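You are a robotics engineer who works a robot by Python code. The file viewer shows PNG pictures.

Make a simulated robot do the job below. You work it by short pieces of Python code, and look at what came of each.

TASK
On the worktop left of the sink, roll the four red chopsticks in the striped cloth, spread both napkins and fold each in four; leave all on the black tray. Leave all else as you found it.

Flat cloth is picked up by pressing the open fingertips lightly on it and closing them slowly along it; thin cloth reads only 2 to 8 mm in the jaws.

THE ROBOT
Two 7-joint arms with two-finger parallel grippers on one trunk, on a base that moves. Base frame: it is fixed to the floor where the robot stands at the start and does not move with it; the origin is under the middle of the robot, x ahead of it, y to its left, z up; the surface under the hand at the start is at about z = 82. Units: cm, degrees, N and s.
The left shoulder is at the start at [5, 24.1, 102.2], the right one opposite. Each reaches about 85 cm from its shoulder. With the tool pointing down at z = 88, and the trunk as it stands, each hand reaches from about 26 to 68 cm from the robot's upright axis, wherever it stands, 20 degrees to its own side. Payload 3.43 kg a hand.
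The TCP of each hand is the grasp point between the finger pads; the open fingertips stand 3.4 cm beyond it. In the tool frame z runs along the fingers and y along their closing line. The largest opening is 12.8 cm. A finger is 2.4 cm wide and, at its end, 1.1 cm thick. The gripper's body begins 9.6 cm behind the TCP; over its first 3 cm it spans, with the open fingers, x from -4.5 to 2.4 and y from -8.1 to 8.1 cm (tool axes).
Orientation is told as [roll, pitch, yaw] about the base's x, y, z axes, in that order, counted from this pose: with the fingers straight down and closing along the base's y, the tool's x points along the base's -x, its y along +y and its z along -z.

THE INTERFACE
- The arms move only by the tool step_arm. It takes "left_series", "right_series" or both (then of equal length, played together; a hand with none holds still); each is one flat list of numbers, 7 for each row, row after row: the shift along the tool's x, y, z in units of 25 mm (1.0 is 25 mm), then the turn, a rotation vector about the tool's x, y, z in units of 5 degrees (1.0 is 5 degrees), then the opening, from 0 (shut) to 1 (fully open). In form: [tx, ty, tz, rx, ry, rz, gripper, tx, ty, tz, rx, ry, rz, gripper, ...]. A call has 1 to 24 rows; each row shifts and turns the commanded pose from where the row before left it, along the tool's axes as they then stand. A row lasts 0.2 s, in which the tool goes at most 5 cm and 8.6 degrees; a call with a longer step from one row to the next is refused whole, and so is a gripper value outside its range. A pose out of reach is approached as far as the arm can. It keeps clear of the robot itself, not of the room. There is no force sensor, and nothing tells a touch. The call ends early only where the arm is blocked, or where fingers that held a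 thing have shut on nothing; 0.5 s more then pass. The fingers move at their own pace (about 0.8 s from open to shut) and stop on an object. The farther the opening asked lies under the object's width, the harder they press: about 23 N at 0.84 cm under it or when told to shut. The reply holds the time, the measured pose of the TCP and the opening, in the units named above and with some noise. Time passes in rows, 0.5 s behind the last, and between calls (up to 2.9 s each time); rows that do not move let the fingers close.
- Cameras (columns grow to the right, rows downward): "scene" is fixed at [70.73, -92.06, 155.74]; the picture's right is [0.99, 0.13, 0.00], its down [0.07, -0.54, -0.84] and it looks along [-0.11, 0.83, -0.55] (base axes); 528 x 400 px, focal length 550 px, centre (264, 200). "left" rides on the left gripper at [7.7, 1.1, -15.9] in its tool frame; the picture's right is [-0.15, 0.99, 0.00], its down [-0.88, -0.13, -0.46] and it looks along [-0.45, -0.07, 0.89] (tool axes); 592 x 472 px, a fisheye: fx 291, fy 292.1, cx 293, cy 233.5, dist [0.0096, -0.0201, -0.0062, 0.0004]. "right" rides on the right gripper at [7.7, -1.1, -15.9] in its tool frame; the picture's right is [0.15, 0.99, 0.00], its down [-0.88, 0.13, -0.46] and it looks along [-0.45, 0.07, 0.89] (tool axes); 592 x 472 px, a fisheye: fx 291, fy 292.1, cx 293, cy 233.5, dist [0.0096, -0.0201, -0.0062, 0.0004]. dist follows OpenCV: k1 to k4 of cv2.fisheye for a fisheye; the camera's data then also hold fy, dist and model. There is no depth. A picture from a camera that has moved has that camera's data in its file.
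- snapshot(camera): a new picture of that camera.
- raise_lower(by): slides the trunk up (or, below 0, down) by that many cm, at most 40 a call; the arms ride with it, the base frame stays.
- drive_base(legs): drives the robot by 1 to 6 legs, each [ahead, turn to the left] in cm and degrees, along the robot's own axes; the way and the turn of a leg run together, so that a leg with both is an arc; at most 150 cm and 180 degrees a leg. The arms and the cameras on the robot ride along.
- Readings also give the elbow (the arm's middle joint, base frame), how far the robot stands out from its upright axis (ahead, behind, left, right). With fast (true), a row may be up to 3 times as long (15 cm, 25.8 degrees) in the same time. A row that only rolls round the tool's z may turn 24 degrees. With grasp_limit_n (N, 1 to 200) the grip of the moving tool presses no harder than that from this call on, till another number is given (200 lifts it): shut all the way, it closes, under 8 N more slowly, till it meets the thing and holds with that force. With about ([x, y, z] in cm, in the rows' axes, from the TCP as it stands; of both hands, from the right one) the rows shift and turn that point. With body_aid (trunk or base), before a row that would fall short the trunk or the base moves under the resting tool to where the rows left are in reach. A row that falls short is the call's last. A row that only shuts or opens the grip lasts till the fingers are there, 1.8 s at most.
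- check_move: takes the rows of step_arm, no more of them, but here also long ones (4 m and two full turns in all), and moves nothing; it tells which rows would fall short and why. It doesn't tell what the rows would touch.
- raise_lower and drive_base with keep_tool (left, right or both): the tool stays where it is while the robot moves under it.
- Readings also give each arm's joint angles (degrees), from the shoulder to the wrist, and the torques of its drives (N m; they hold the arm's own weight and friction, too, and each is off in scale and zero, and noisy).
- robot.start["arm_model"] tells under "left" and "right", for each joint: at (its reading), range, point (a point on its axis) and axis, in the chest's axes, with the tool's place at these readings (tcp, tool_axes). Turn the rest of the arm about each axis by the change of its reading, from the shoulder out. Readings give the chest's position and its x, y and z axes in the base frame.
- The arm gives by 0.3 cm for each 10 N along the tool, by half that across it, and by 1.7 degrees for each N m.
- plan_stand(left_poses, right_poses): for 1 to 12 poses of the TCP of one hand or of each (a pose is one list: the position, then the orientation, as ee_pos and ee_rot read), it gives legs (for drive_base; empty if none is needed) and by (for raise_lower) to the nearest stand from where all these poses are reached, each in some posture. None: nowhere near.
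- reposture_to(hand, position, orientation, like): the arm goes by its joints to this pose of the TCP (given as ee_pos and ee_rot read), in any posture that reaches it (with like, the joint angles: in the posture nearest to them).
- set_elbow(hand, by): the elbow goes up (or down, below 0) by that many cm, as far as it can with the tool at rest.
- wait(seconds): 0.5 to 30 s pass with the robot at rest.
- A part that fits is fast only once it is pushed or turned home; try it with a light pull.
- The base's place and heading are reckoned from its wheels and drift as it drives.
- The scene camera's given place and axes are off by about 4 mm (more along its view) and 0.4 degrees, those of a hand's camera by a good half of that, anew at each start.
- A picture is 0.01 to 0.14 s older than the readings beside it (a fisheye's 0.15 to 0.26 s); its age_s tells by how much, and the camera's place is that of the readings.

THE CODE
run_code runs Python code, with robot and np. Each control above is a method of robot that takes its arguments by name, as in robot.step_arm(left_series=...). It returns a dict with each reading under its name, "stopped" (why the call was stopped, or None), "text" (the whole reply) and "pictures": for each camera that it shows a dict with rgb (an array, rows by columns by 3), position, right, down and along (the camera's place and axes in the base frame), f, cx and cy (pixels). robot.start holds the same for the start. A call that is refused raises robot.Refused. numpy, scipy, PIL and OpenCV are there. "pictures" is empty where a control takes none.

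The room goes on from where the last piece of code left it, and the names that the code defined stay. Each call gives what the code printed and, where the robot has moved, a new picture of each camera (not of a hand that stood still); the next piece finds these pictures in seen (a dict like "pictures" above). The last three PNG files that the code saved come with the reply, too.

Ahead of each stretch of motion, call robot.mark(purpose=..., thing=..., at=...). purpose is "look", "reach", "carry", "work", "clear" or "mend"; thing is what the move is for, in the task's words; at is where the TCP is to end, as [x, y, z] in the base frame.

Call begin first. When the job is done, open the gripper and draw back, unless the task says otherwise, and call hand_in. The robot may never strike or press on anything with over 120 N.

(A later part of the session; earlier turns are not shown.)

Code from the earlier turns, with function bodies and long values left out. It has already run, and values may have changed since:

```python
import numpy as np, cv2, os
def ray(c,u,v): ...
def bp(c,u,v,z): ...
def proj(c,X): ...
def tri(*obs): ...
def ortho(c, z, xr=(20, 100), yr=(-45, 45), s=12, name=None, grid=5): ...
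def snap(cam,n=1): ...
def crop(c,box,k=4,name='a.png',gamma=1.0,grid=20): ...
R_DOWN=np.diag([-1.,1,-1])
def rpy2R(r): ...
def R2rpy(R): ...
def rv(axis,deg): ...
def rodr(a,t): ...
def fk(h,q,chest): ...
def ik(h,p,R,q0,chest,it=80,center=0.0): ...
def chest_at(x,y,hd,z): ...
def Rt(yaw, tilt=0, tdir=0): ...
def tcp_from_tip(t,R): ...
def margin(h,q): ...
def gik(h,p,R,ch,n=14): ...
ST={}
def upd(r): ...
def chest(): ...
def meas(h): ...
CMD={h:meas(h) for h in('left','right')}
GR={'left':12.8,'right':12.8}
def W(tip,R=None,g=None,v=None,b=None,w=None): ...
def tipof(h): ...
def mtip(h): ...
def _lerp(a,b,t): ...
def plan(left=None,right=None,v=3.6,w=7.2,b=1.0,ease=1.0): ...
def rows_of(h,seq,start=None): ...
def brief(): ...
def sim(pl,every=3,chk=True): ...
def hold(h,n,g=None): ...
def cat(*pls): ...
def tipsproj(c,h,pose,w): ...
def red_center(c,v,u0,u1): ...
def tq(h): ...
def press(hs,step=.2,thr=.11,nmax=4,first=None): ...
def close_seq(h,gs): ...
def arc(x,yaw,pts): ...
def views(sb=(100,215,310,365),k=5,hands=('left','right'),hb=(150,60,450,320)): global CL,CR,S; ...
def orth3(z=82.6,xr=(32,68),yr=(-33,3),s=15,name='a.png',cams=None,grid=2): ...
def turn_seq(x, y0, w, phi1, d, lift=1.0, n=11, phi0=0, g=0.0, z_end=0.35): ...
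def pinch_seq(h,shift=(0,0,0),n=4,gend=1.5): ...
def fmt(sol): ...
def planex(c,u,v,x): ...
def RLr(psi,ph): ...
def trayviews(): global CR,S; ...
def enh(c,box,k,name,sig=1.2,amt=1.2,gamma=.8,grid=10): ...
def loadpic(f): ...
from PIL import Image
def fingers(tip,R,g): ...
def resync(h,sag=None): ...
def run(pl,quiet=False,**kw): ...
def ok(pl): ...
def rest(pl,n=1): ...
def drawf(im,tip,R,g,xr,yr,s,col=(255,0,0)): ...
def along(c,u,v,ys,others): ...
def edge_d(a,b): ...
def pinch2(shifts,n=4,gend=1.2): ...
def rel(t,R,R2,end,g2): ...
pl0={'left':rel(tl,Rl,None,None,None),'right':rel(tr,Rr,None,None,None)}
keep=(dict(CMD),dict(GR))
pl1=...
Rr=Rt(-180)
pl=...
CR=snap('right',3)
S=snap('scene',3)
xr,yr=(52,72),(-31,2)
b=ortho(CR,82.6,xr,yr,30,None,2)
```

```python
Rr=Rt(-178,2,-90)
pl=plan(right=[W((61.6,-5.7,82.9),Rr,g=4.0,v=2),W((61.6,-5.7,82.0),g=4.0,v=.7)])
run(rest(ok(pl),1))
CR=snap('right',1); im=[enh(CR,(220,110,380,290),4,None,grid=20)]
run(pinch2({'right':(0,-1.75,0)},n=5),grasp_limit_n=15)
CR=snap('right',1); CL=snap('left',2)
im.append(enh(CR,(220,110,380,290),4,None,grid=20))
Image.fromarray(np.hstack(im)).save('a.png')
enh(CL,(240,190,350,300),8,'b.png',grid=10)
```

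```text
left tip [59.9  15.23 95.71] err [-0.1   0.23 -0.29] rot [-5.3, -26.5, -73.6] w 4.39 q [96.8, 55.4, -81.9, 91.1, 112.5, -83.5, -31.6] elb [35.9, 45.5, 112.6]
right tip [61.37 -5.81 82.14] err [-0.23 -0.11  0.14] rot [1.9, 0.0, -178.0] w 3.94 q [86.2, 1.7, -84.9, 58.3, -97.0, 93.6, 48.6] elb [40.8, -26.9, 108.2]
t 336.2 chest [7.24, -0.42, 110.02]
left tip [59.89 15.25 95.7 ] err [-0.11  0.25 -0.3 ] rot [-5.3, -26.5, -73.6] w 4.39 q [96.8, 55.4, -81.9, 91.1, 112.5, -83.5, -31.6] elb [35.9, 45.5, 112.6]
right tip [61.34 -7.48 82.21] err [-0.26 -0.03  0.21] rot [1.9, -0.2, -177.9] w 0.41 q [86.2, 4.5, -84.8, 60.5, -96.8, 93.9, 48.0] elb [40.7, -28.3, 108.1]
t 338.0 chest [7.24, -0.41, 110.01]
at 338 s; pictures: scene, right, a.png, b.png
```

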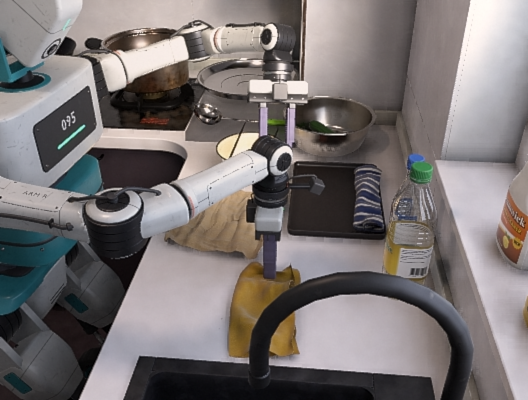

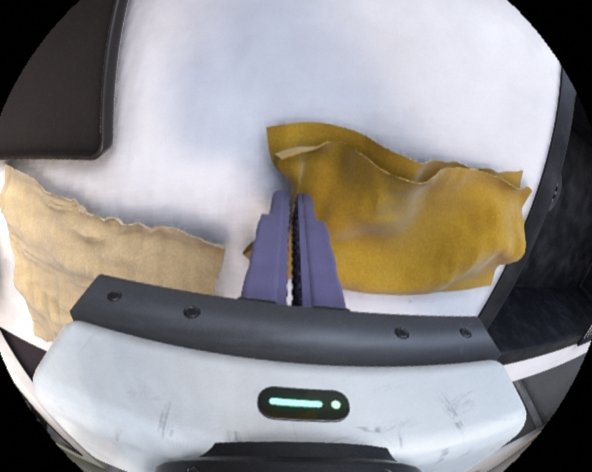

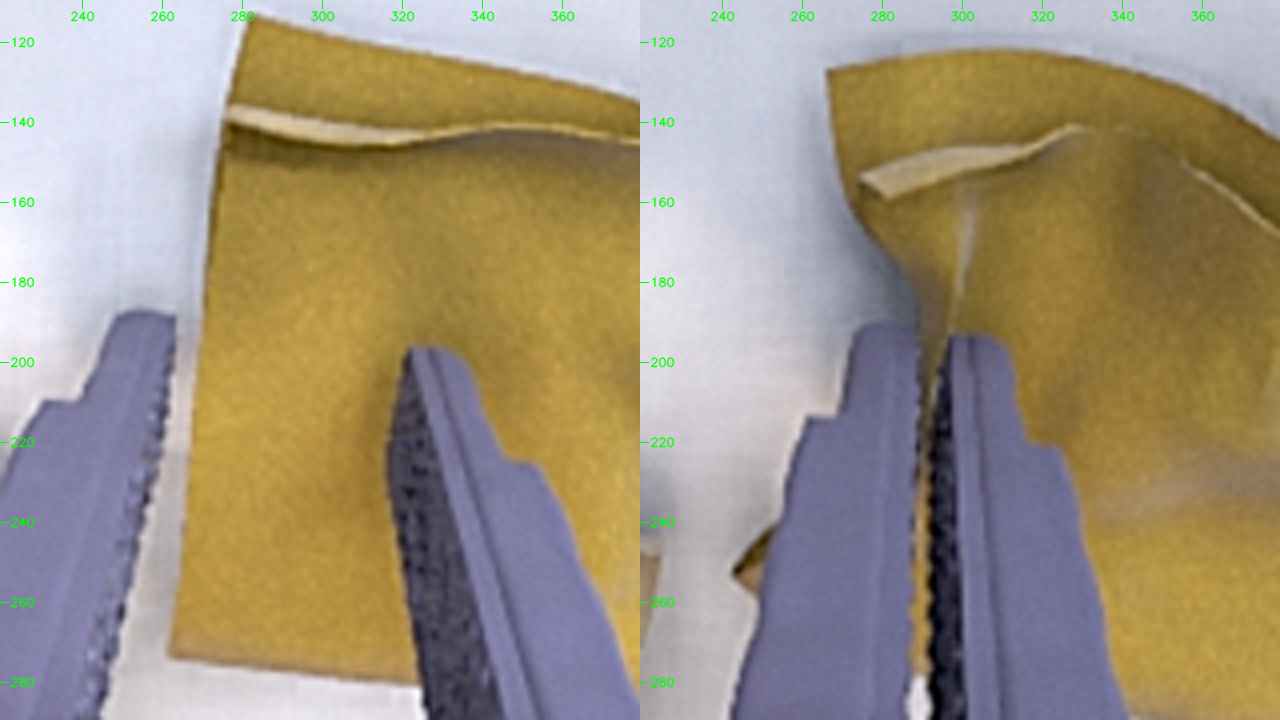

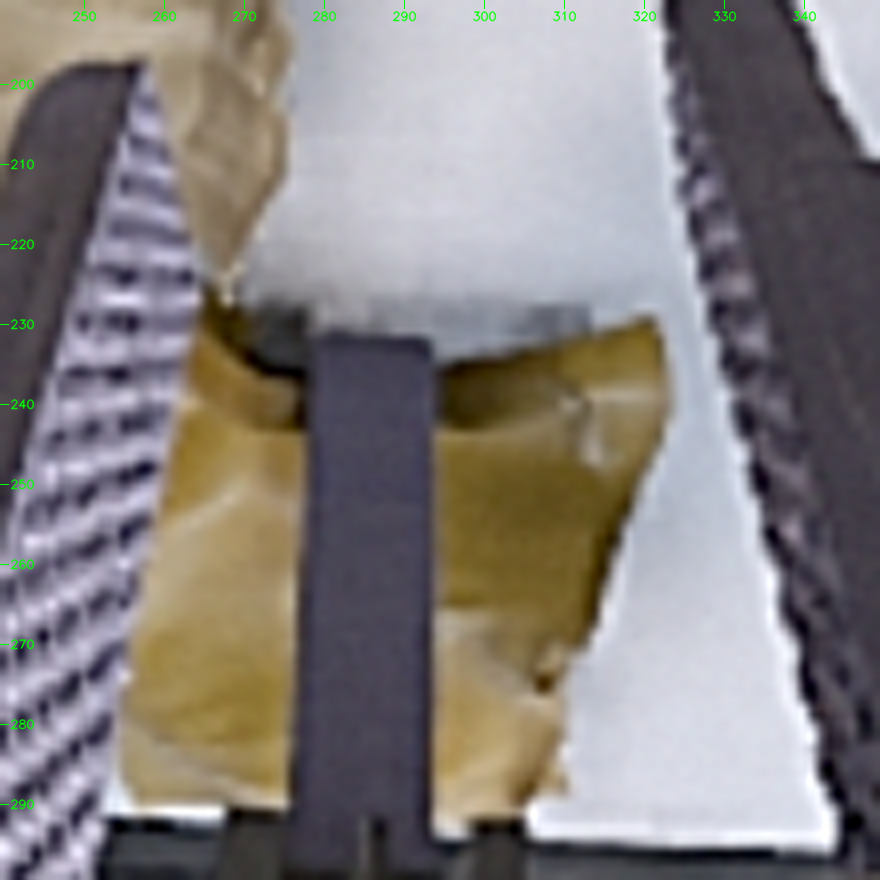

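```python
pl=plan(right=[W((61.7,-10.8,87.0),Rt(-178,3,90),v=2.0),W((62.0,-16.4,91.8),Rt(-176,10,90),v=2.2,b=1.5),W((62.4,-21.8,88.6),Rt(-173,17,90),v=2.2),W((62.6,-24.6,85.6),Rt(-172,20,90),v=1.6)])
sim(pl,4); ok(pl)
robot.mark(purpose='work',thing='yellow napkin',at=list(tcp_from_tip(pl['right'][-1][0],pl['right'][-1][1])))
run(rest(pl,1))
CL=snap('left',2); CR=snap('right',2); S=snap('scene',2)
enh(CR,(140,90,400,310),4,'a.png',grid=20)
enh(S,(200,260,330,380),6,'b.png',grid=20)
enh(CL,(240,200,350,310),7,'c.png',grid=10)
```

```text
right 3 [ 61.7 -11.2  87.3] [ 95.  14. -91.  66. -83.  90.  44.] 0.0 elb [ 40. -33. 113.] wr [ 62. -13. 114.]
right 7 [ 62.1 -17.3  90.9] [ 99.  25. -92.  68. -74.  88.  33.] 0.0 elb [ 37. -39. 115.] wr [ 62. -23. 117.]
right 11 [ 62.5 -23.1  87.2] [ 94.  34. -91.  67. -71.  84.  19.] 0.0 elb [ 35. -43. 112.] wr [ 62. -32. 113.]
right 13 [ 62.6 -24.6  85.6] [ 92.  36. -91.  65. -70.  83.  15.] 0.0 elb [ 34. -44. 111.] wr [ 63. -34. 111.]
right 14 rows; min margin 23 max err 0.0
every row is in reach
left tip [59.9  15.23 95.71] err [-0.1   0.23 -0.29] rot [-5.3, -26.5, -73.6] w 4.39 q [96.8, 55.4, -81.9, 91.1, 112.5, -83.5, -31.6] elb [35.9, 45.5, 112.6]
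right tip [ 62.34 -24.64  85.69] err [-0.26 -0.04  0.09] rot [-19.6, 2.8, -172.2] w 0.37 q [81.3, 35.3, -71.6, 66.4, -83.8, 91.1, 16.8] elb [34.3, -43.8, 106.7]
t 341.3 chest [7.25, -0.43, 110.02]
at 341 s; pictures: scene, right, a.png, b.png, c.png
```

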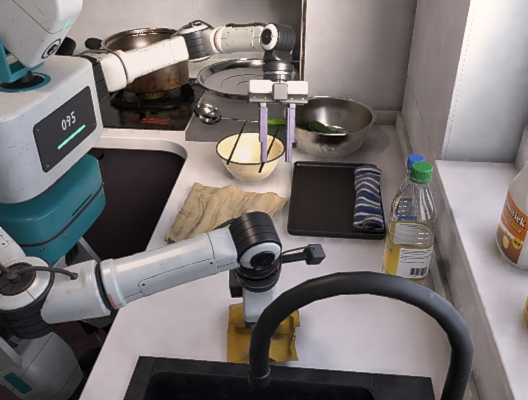

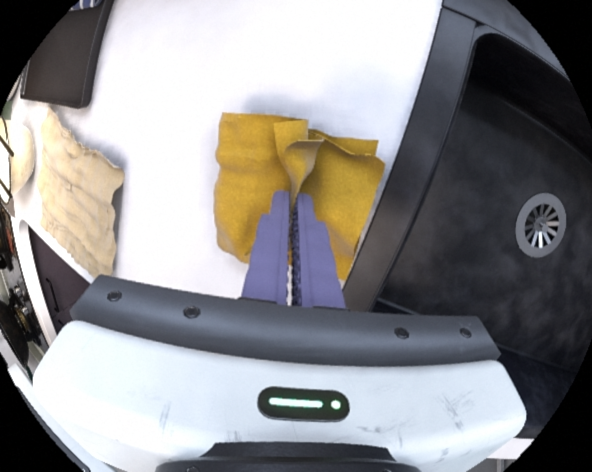

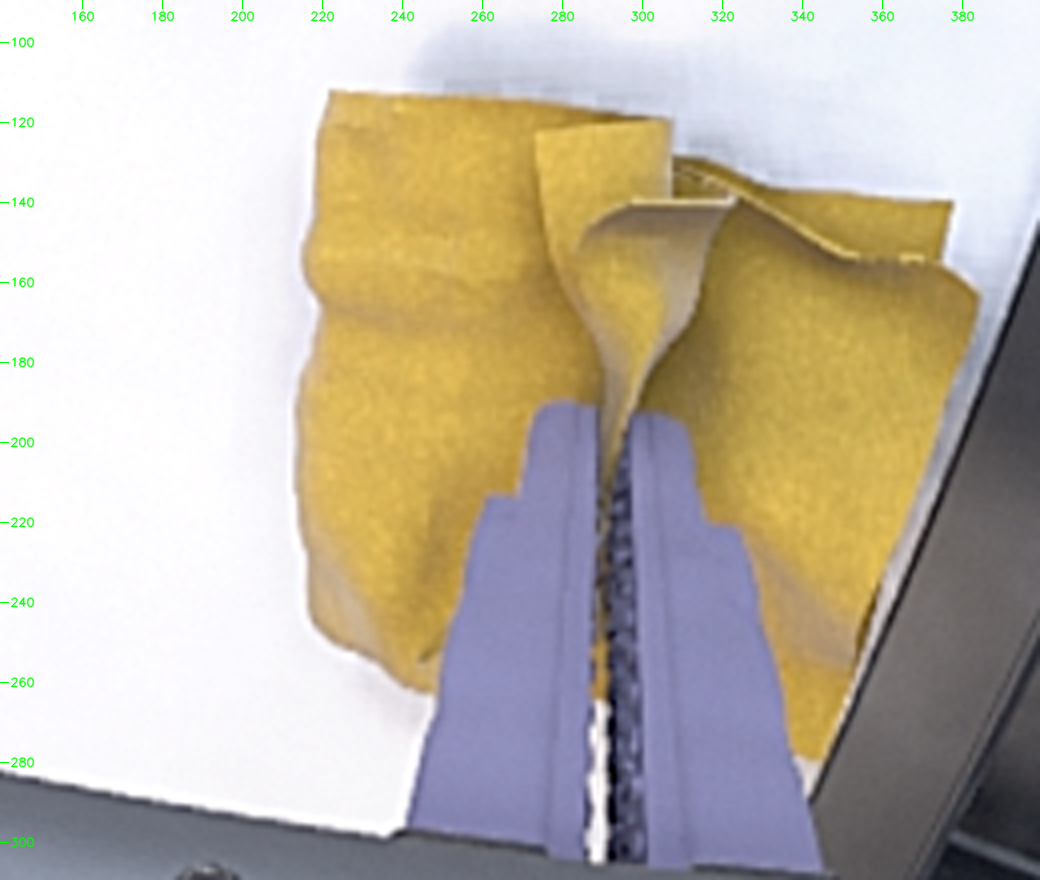

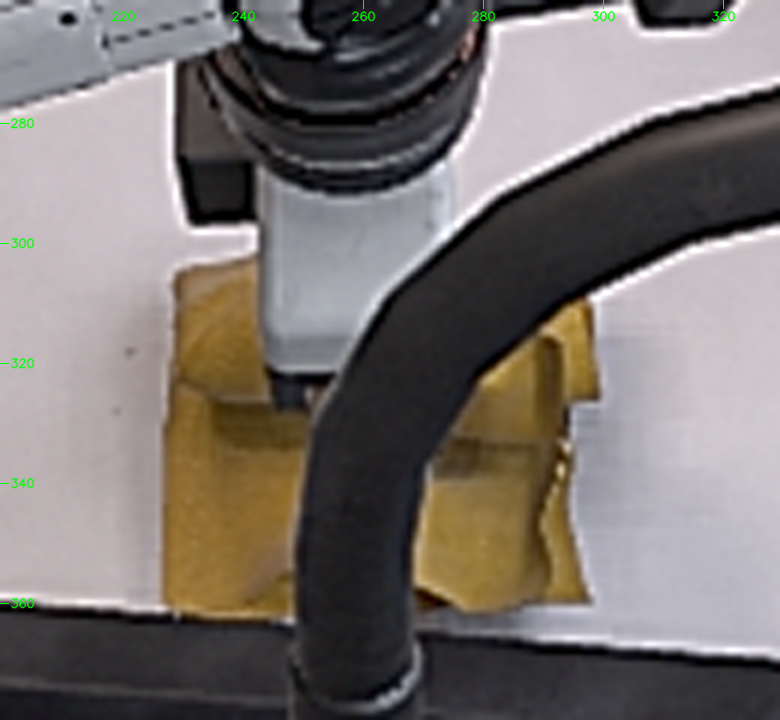

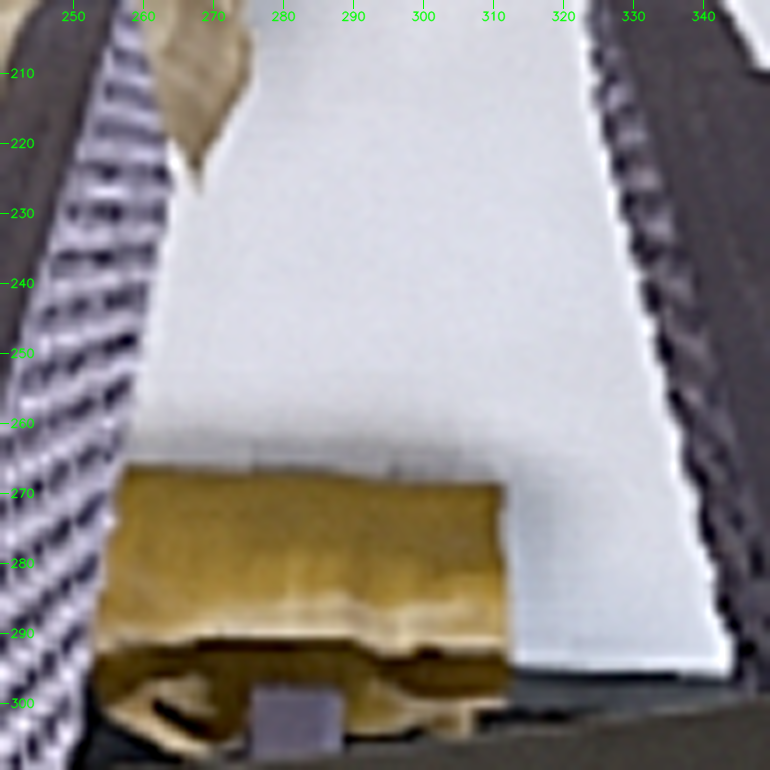

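```python
print('base far',tri((CR,377,140),(S,298,360)),bp(CR,377,140,82.5))
print('base near',bp(CR,345,278,82.5),bp(S,227,360,82.5))
print('2nd layer far',bp(CR,384,163,83))
print('flap far fold',tri((CR,222,112),(CL,312,269)))
print('flap far crease',tri((CR,307,119),(S,299.5,326)))
print('flap far corner',tri((CR,273,122),(CL,306,304)))
print('flap 2 corner',tri((CR,322,140),(S,293,318)))
xr,yr=(52,72),(-33,-12)
b=ortho(CR,82.6,xr,yr,30,None,2); b2=ortho(CR,85.3,xr,yr,30,None,2)
Image.fromarray(np.hstack([b,b2])).save('c.png')
```

```text
base far (array([ 68.4 , -28.48,  82.16]), [np.float64(0.17885907082602953), np.float64(0.17885907082601252)]) [ 68.59 -28.49  82.5 ]
base near [ 56.9  -30.37  82.5 ] [ 56.34 -30.32  82.5 ]
2nd layer far [ 67.24 -29.58  83.  ]
flap far fold (array([ 66.81, -15.9 ,  83.25]), [np.float64(0.08644366686402681), np.float64(0.08644366686404018)])
flap far crease (array([ 68.23, -23.72,  85.32]), [np.float64(0.23317716264677443), np.float64(0.23317716264675198)])
flap far corner (array([ 67.19, -22.43,  87.56]), [np.float64(0.6116452776107046), np.float64(0.6116452776107085)])
flap 2 corner (array([ 67.42, -25.92,  89.23]), [np.float64(0.48691581616314533), np.float64(0.4869158161631469)])
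at 341 s; pictures: c.png
```

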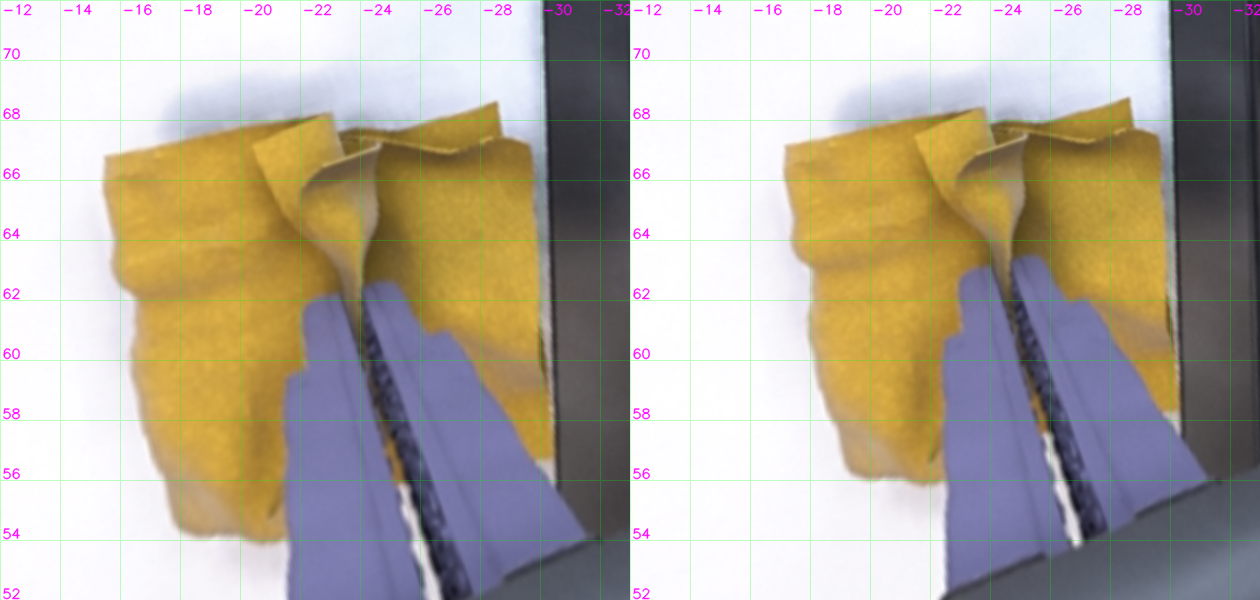

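```python
pl=plan(right=[W((62.7,-26.9,83.5),Rt(-172,20,90),v=.9)])
run(rest(ok(pl),1))
CL=snap('left',2); CR=snap('right',2); S=snap('scene',2)
xr,yr=(52,72),(-35,-12)
b=ortho(CR,82.8,xr,yr,30,None,2); b2=ortho(S,82.8,xr,yr,30,None,2)
Image.fromarray(np.hstack([b,b2])).save('a.png')
enh(CL,(240,230,350,315),7,'c.png',grid=10)
```

```text
left tip [59.9  15.22 95.71] err [-0.1   0.22 -0.29] rot [-5.3, -26.5, -73.6] w 4.39 q [96.8, 55.4, -81.9, 91.1, 112.5, -83.5, -31.6] elb [35.9, 45.5, 112.6]
right tip [ 62.42 -27.    83.55] err [-0.28 -0.1   0.05] rot [-19.5, 2.8, -172.3] w 0.37 q [79.4, 36.9, -71.8, 64.5, -84.3, 89.9, 12.8] elb [33.7, -44.4, 105.9]
t 342.6 chest [7.25, -0.43, 110.01]
at 343 s; pictures: scene, right, a.png, c.png
```

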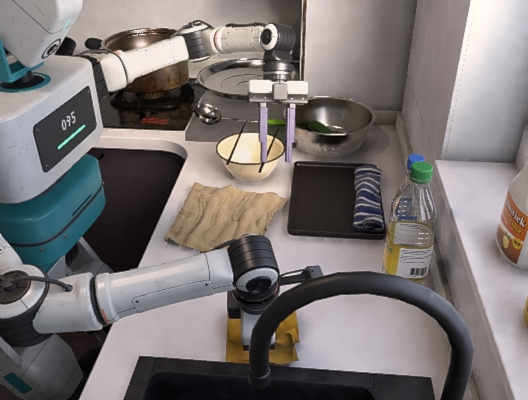

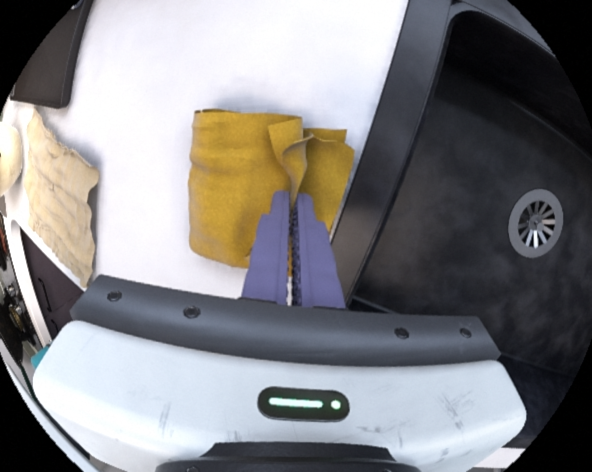

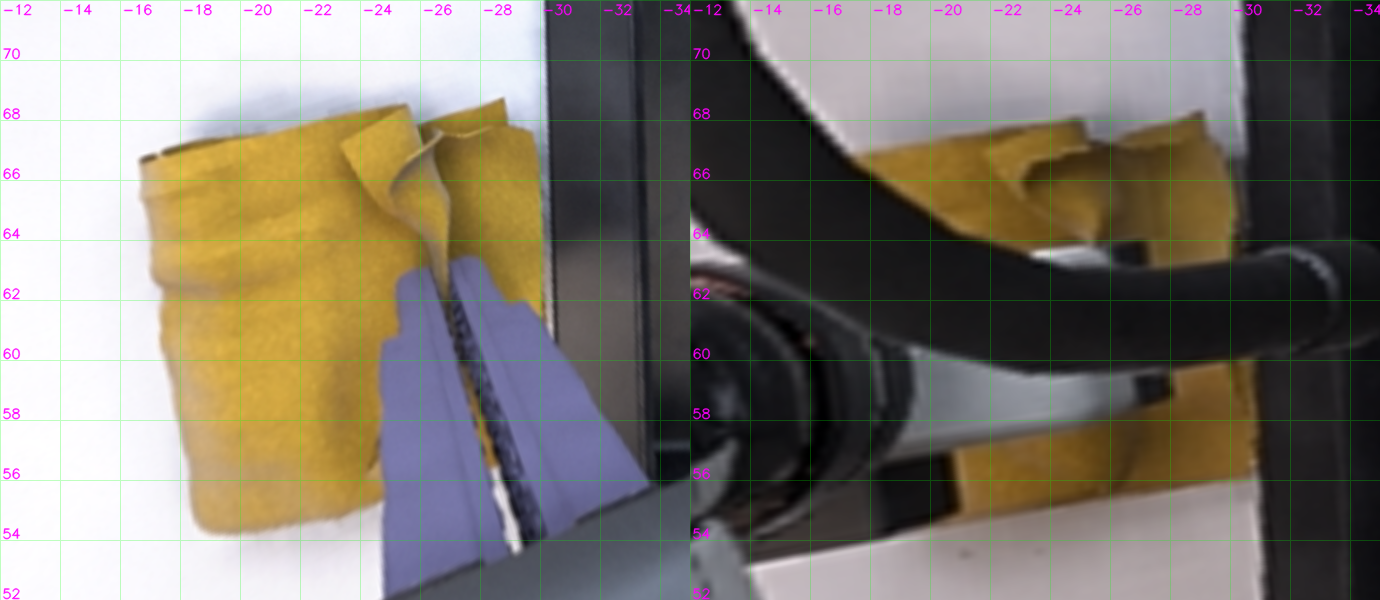

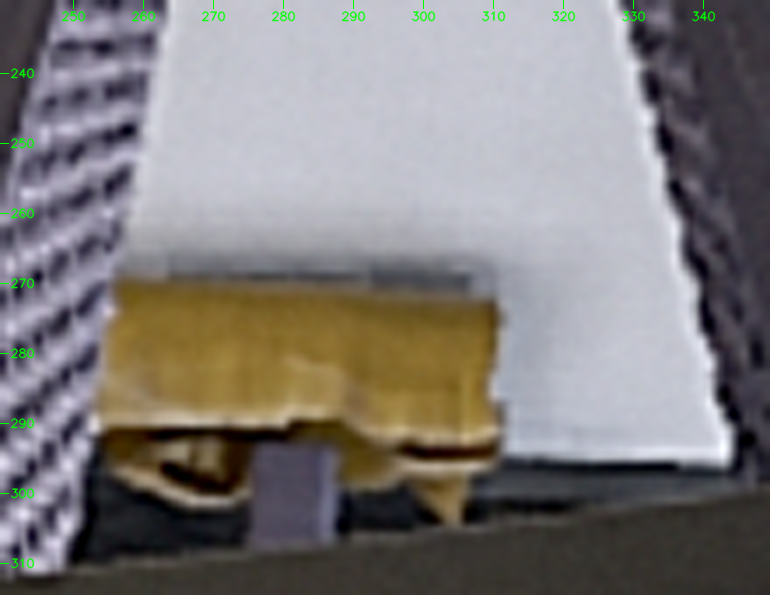

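```python
Rl=Rt(-79,15,-79)
pl=plan(left=[W((61.0,-12,93),Rt(-78,19,-80),g=5.6,v=4),W((61.2,-19.3,87.0),Rl,g=5.6),W((61.2,-19.1,83.8),g=5.6,v=1.6),W((61.2,-19.0,82.92),g=5.6,v=.7)])
sim(pl,3)
```

```text
left 2 [60.4  5.3 94.9] [ 96.  41. -82.  90. 106. -81. -20.] 0.0 elb [ 41.  39. 113.] wr [ 59.  16. 120.]
left 5 [60.8 -6.2 93.6] [ 97.  20. -84.  78. 100. -80. -13.] 0.0 elb [ 45.  29. 114.] wr [ 59.   3. 119.]
left 8 [ 61.1 -16.1  89.6] [ 94.  -1. -86.  58.  96. -80. -14.] 0.0 elb [ 45.  18. 112.] wr [ 60.  -8. 115.]
left 11 [ 61.2 -19.1  84.2] [ 89.  -9. -86.  47.  91. -78. -17.] 0.0 elb [ 44.  13. 109.] wr [ 60. -12. 110.]
left 13 [ 61.2 -19.   82.9] [ 87.  -9. -85.  48.  89. -77. -17.] 0.0 elb [ 44.  13. 108.] wr [ 60. -12. 109.]
left 14 rows; min margin 14 max err 0.0
every row is in reach
at 343 s; pictures: scene
```

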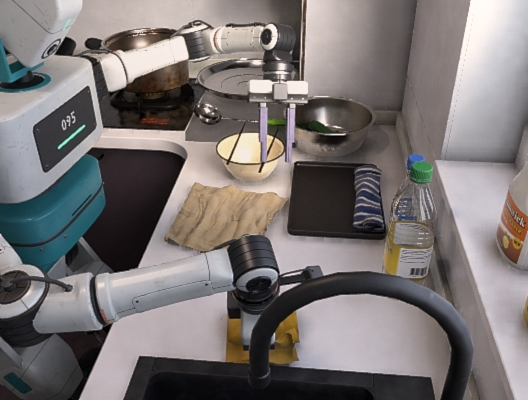

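```python
robot.mark(purpose='work',thing='yellow napkin',at=list(tcp_from_tip(pl['left'][-1][0],Rl)))
run(rest(pl,1))
CL=snap('left',2); CR=snap('right',2); S=snap('scene',2)
xr,yr=(52,72),(-35,-12)
b=ortho(CR,82.8,xr,yr,30,None,2); b2=ortho(CL,82.8,xr,yr,30,None,2)
Image.fromarray(np.hstack([b,b2])).save('a.png')
```

```text
left tip [ 61.06 -18.73  82.72] err [-0.14  0.27 -0.2 ] rot [-0.2, -15.1, -78.8] w 5.59 q [90.2, -7.9, -93.8, 49.1, 97.2, -72.8, -17.1] elb [44.2, 13.9, 110.1]
right tip [ 62.39 -26.98  83.59] err [-0.31 -0.08  0.09] rot [-19.9, 2.7, -172.3] w 0.37 q [79.2, 36.9, -71.7, 64.3, -84.1, 89.7, 12.5] elb [33.7, -44.4, 105.9]
t 345.9 chest [7.24, -0.42, 110.17]
at 346 s; pictures: scene, left, a.png
```

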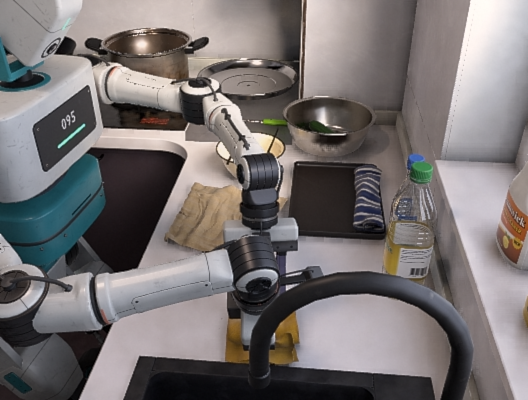

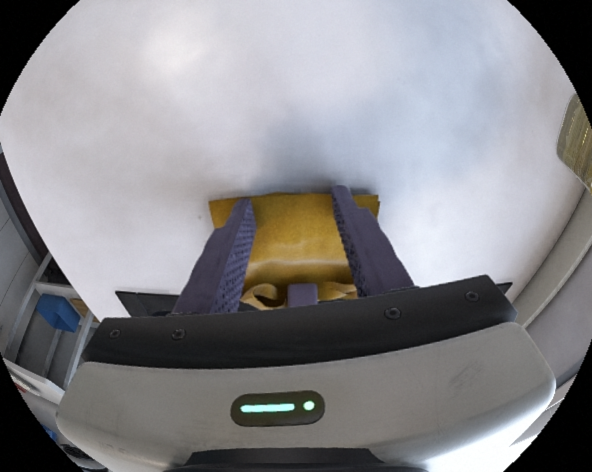

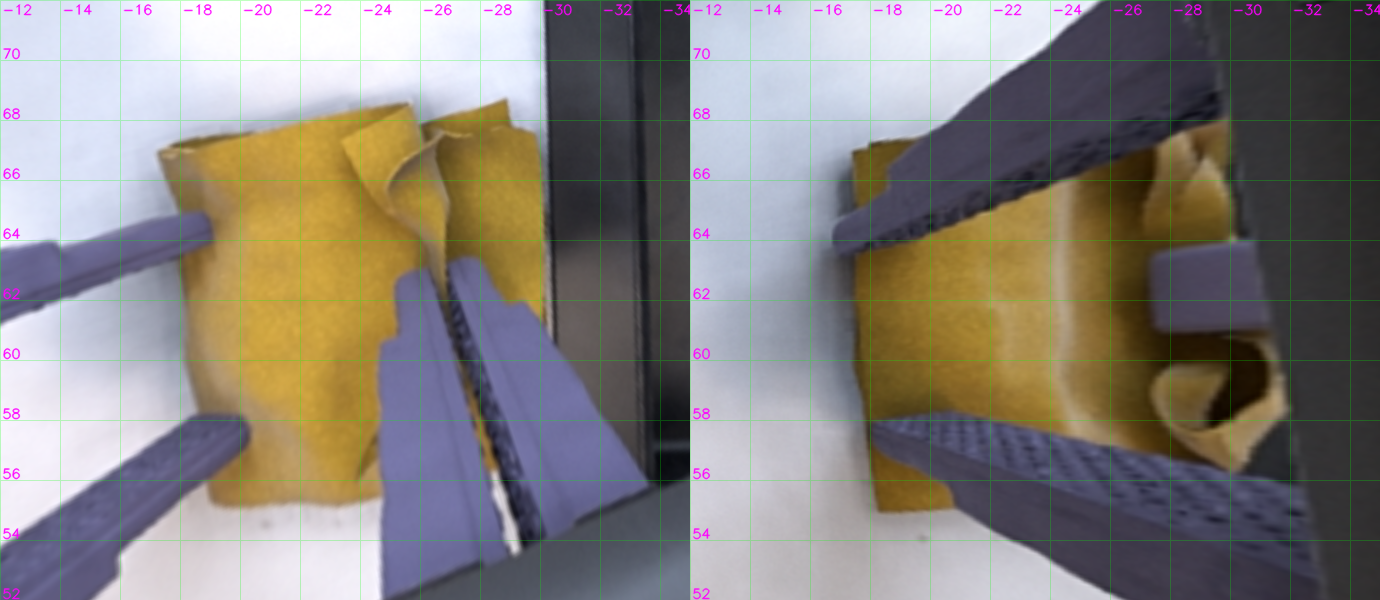

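```python
t=tipof('right'); R=CMD['right'][1]; u=np.array([.14,-.99,0])
seq=[(t+u*a+[0,0,z],R,g) for a,z,g in((.6,.2,1.6),(1.3,.45,3.0),(2.0,.55,3.4),(3.0,.55,3.4),(3.9,.7,3.4),(4.3,2.0,3.4),(4.0,4.2,3.4),(3.3,6.0,3.4),(3.0,6.5,3.4))]
pl={'right':seq}; sim(pl,4); ok(pl)
robot.mark(purpose='clear',thing='yellow napkin',at=list(tcp_from_tip(seq[-1][0],R)))
run(rest(pl,1))
CL=snap('left',2); CR=snap('right',2); S=snap('scene',2)
xr,yr=(52,72),(-35,-12)
b=ortho(CR,83,xr,yr,30,None,2); b2=ortho(S,83,xr,yr,30,None,2)
Image.fromarray(np.hstack([b,b2])).save('a.png')
enh(CL,(190,170,400,320),5,'b.png',grid=20)
```

```text
right 3 [ 63.1 -29.9  84. ] [ 84.  38. -80.  59. -78.  88.   7.] 0.0 elb [ 34. -45. 108.] wr [ 63. -39. 109.]
right 7 [ 63.2 -30.2  89.5] [ 93.  38. -85.  57. -72.  91.   7.] 0.0 elb [ 34. -45. 112.] wr [ 63. -39. 115.]
right 8 [ 63.1 -29.9  90. ] [ 94.  38. -86.  58. -71.  91.   8.] 0.0 elb [ 34. -45. 112.] wr [ 63. -39. 115.]
right 9 rows; min margin 24 max err 0.0
every row is in reach
left tip [ 61.04 -18.73  82.71] err [-0.16  0.27 -0.21] rot [-0.3, -15.1, -78.8] w 5.59 q [90.2, -8.0, -93.7, 49.1, 97.2, -72.9, -17.1] elb [44.2, 13.9, 110.1]
right tip [ 62.87 -29.97  90.14] err [-0.25 -0.1   0.14] rot [-19.8, 2.7, -172.3] w 3.38 q [86.1, 36.9, -70.2, 58.5, -82.4, 97.7, 9.5] elb [34.0, -44.4, 109.1]
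t 348.0 chest [7.25, -0.42, 110.16]
at 348 s; pictures: scene, right, a.png, b.png
```

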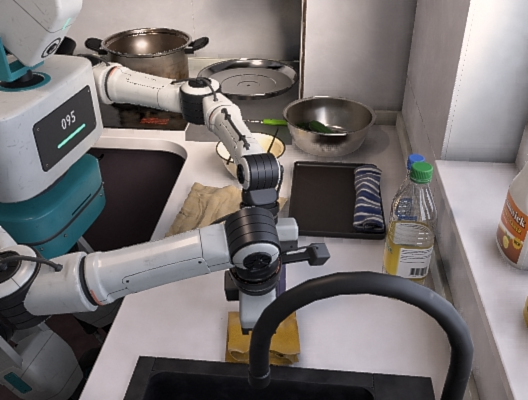

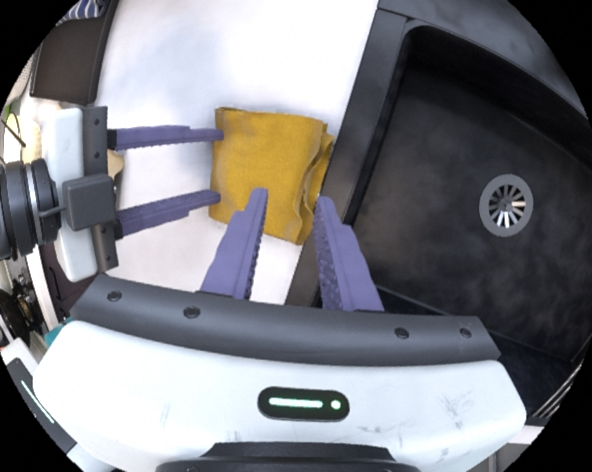

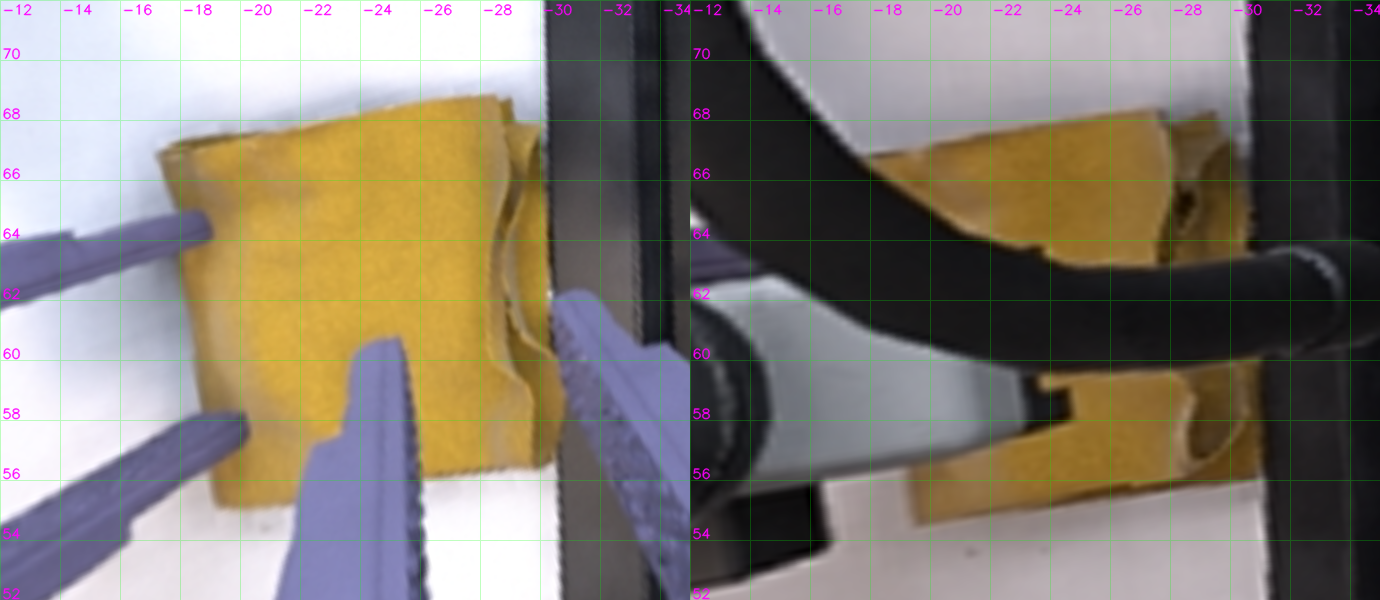

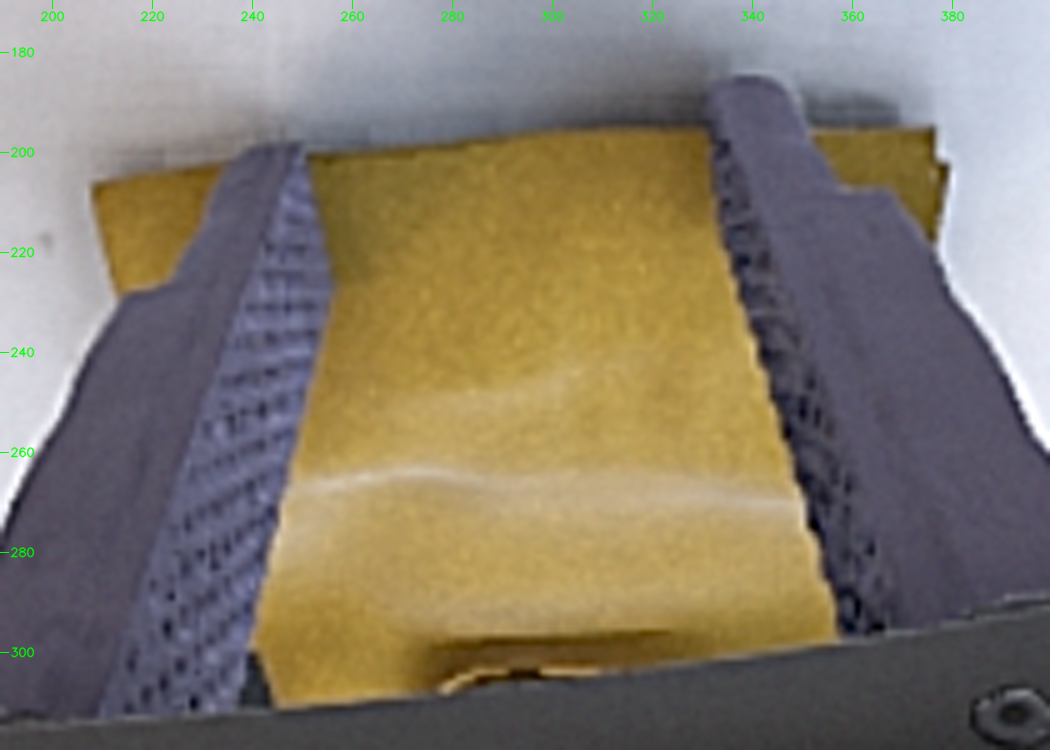

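```python
Rl=Rt(10,8.7,-14)
plL=[W((61.0,-18.6,86.3),Rt(-79,15,-79),g=5.6,v=2.4),W((61.0,-17.5,88),Rt(-40,12,-55),g=4.6),W((61.4,-19.3,86.5),Rl,g=4.1)]
plR=[W((58,-31,92),Rt(-185,15,90),g=3.4),W((49,-28,95),Rt(-225,6,90),g=3.4),W((45,-24,96),Rt(-262,0,0),g=3.6)]
pl=plan(left=plL,right=plR,w=8.3)
sim(pl,2)
```

```text
left 1 [ 61.  -18.7  85.7] [ 91.  -8. -89.  50.  94. -77. -15.] 0.0 elb [ 44.  14. 111.] wr [ 60. -12. 112.]
left 3 [ 61.  -18.2  86.9] [ 92.  -7. -88.  52.  92. -79.  -0.] 0.0 elb [ 44.  14. 111.] wr [ 59. -12. 113.]
left 5 [ 61.  -17.8  87.6] [ 93.  -7. -87.  53.  90. -81.  16.] 0.0 elb [ 44.  14. 112.] wr [ 58. -12. 114.]
left 7 [ 61.  -17.7  87.8] [ 94.  -9. -88.  52.  89. -83.  33.] 0.0 elb [ 44.  13. 112.] wr [ 58. -13. 114.]
left 9 [ 61.2 -18.3  87.3] [ 94. -13. -88.  48.  87. -84.  48.] 0.0 elb [ 43.  11. 112.] wr [ 57. -15. 114.]
left 11 [ 61.3 -18.9  86.9] [ 93. -18. -88.  41.  86. -85.  62.] 0.0 elb [ 42.   9. 112.] wr [ 57. -17. 113.]
left 13 [ 61.4 -19.3  86.5] [ 93. -21. -88.  33.  84. -87.  71.] 1.42 elb [ 41.   7. 112.] wr [ 58. -17. 113.]
left 14 rows; min margin 2 max err 1.42
right 1 [ 58.8 -30.7  91.7] [ 92.  45. -78.  74. -78.  96.  29.] 0.0 elb [ 31. -48. 111.] wr [ 59. -38. 118.]
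right 3 [ 54.9 -30.   93. ] [ 98.  50. -85.  88. -76.  94.  53.] 0.0 elb [ 29. -49. 113.] wr [ 55. -36. 119.]
right 5 [ 51.3 -28.8  94.2] [104.  53. -90.  97. -74.  94.  76.] 0.0 elb [ 27. -50. 115.] wr [ 51. -33. 121.]
right 7 [ 48.6 -27.5  95.1] [110.  53. -94. 104. -72.  95.  96.] 0.0 elb [ 27. -50. 117.] wr [ 48. -30. 122.]
right 9 [ 47.3 -26.3  95.4] [114.  51. -97. 108. -71.  94. 112.] 0.0 elb [ 27. -50. 118.] wr [ 47. -28. 122.]
right 11 [ 46.  -25.   95.8] [ 117.   49. -100.  110.  -69.   93.  128.] 0.0 elb [ 27. -49. 120.] wr [ 46. -26. 123.]
right 13 [ 45. -24.  96.] [ 120.   47. -102.  112.  -67.   92.  139.] 0.0 elb [ 27. -48. 121.] wr [ 45. -24. 123.]
right 14 rows; min margin 19 max err 0.0
left hand would fall short: row 13, 14 (row 13: the arm would meet the robot's body; short by 0.3 cm and 5.0 degrees; no clear posture reaches the last pose from here; it does with the base 10.0 cm ahead and 0.0 to the left; it does with the tool turned by [-15.0, -3.0, -2.0] degrees about the base axes; with body_aid the robot looks for a place from which the rows are in reach)
at 348 s; pictures: scene
```

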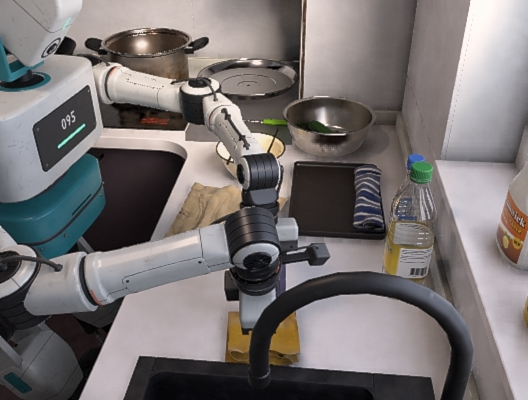

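```python
def Rfs(yaw,f,s):
    # yaw, then lean f about the closing axis (fingers away from the camera side), then lean s toward the -y finger
    return rv([0,0,1],yaw)@rv([1,0,0],-s)@rv([0,1,0],-f)@R_DOWN
print(Rfs(0,10,0)[:,2],Rfs(0,0,10)[:,2])
ch=chest(); q0=np.array(ST['left_joint angles'],float)
for yaw in(8,0,-8):
    for f in(8,15,22,30):
        row=[]
        for s in(3,4.5,6):
            R=Rfs(yaw,f,s); tip=np.array([61.2,-19.35,82.8])
            seq=[(np.array([61,-17,88.]),Rt(-40,12,-55),4),(tip+[0,0,3],R,4),(tip,R,4)]
            t=robot.check_move(left_series=rows_of('left',seq))['text']
            row.append('ok' if 'every row' in t else t[t.find('short by'):t.find('short by')+32])
        print(yaw,f,row)
```

```text
[ 0.17  0.   -0.98] [ 0.   -0.17 -0.98]
8 8 ['short by 0.7 cm and 9.0 degrees;', 'short by 0.3 cm and 4.0 degrees;', 'ok']
8 15 ['ok', 'ok', 'ok']
8 22 ['ok', 'ok', 'ok']
8 30 ['ok', 'ok', 'ok']
0 8 ['short by 0.4 cm and 5.0 degrees;', 'ok', 'ok']
0 15 ['ok', 'ok', 'ok']
0 22 ['ok', 'ok', 'ok']
0 30 ['ok', 'ok', 'ok']
-8 8 ['short by 2.6 cm and 2.0 degrees;', 'ok', 'ok']
-8 15 ['ok', 'ok', 'ok']
-8 22 ['ok', 'ok', 'ok']
-8 30 ['ok', 'ok', 'ok']
at 348 s; pictures: scene
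```

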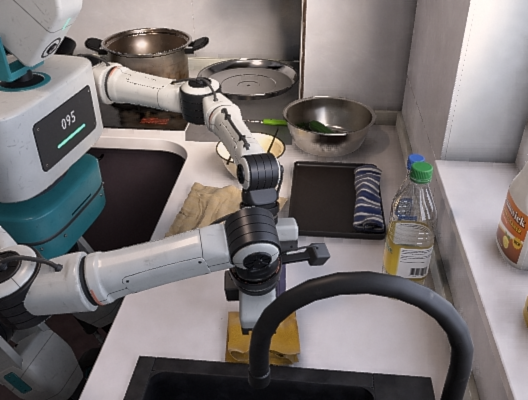

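```python
Rl=Rfs(6,15,3.5)
plL=[W((61.0,-18.6,86.3),Rt(-79,15,-79),g=5.6,v=2.4),W((61.0,-17.5,88),Rt(-40,15,-50),g=4.6),W((62.0,-19.2,86.3),Rl,g=4.1)]
plR=[W((58,-31,92),Rt(-185,15,90),g=3.4),W((48,-31,95),Rt(-225,8,90),g=3.4),W((43,-31,96),Rt(-262,4,90),g=3.6)]
pl=plan(left=plL,right=plR,w=8.3)
sim(pl,4); ok(pl)
robot.mark(purpose='reach',thing='yellow napkin',at=list(tcp_from_tip(np.array([62,-19.3,82.7]),Rl)))
run(rest(pl,1))
CL=snap('left',3); CR=snap('right',2); S=snap('scene',3)
xr,yr=(50,72),(-33,-11)
b=ortho(CL,82.8,xr,yr,30,None,2); drawf(b,(61.9,-19.1,82.6),Rl,4.1,xr,yr,30)
Image.fromarray(np.hstack([b,ortho(CR,83,xr,yr,30,None,2)])).save('a.png')
ortho(S,82.8,(32,66),(-8,28),22,'b.png',2)
```

```text
left 3 [ 61.  -18.2  86.9] [ 92.  -6. -88.  54.  91. -78.  -0.] 0.0 elb [ 45.  15. 111.] wr [ 59. -12. 113.]
left 7 [ 61.1 -17.7  87.8] [ 93.  -6. -88.  59.  86. -80.  35.] 0.0 elb [ 45.  15. 112.] wr [ 56. -13. 114.]
left 11 [ 61.7 -18.8  86.7] [ 93. -14. -90.  52.  81. -82.  66.] 0.0 elb [ 43.  11. 112.] wr [ 55. -17. 113.]
left 13 [ 62.  -19.2  86.3] [ 93. -18. -90.  45.  79. -84.  76.] 0.0 elb [ 42.   9. 112.] wr [ 55. -18. 112.]
left 14 rows; min margin 5 max err 0.0
right 3 [ 54.7 -31.   93. ] [ 98.  52. -85.  87. -75.  95.  50.] 0.0 elb [ 28. -50. 113.] wr [ 54. -37. 119.]
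right 7 [ 47.7 -31.   95. ] [109.  59. -92. 104. -71.  96.  89.] 0.0 elb [ 24. -52. 116.] wr [ 48. -35. 122.]
right 11 [ 44.3 -31.   95.7] [115.  62. -97. 112. -70.  96. 118.] 0.0 elb [ 22. -53. 117.] wr [ 44. -33. 123.]
right 13 [ 43. -31.  96.] [117.  63. -98. 114. -69.  97. 129.] 0.0 elb [ 21. -53. 117.] wr [ 43. -33. 123.]
right 14 rows; min margin 18 max err 0.0
every row is in reach
left tip [ 61.9  -18.92  86.05] err [-0.1   0.28 -0.25] rot [-3.7, -14.8, 7.1] w 4.1 q [98.4, -17.6, -101.2, 46.6, 91.7, -78.6, 76.9] elb [42.0, 9.1, 113.8]
right tip [ 42.7  -31.11  96.06] err [-0.3  -0.11  0.06] rot [-0.8, -3.9, 98.0] w 3.38 q [96.6, 62.9, -72.3, 115.1, -74.2, 106.6, 132.2] elb [22.8, -53.0, 112.4]
t 351.4 chest [7.25, -0.41, 109.98]
at 351 s; pictures: scene, right, left, a.png, b.png
```

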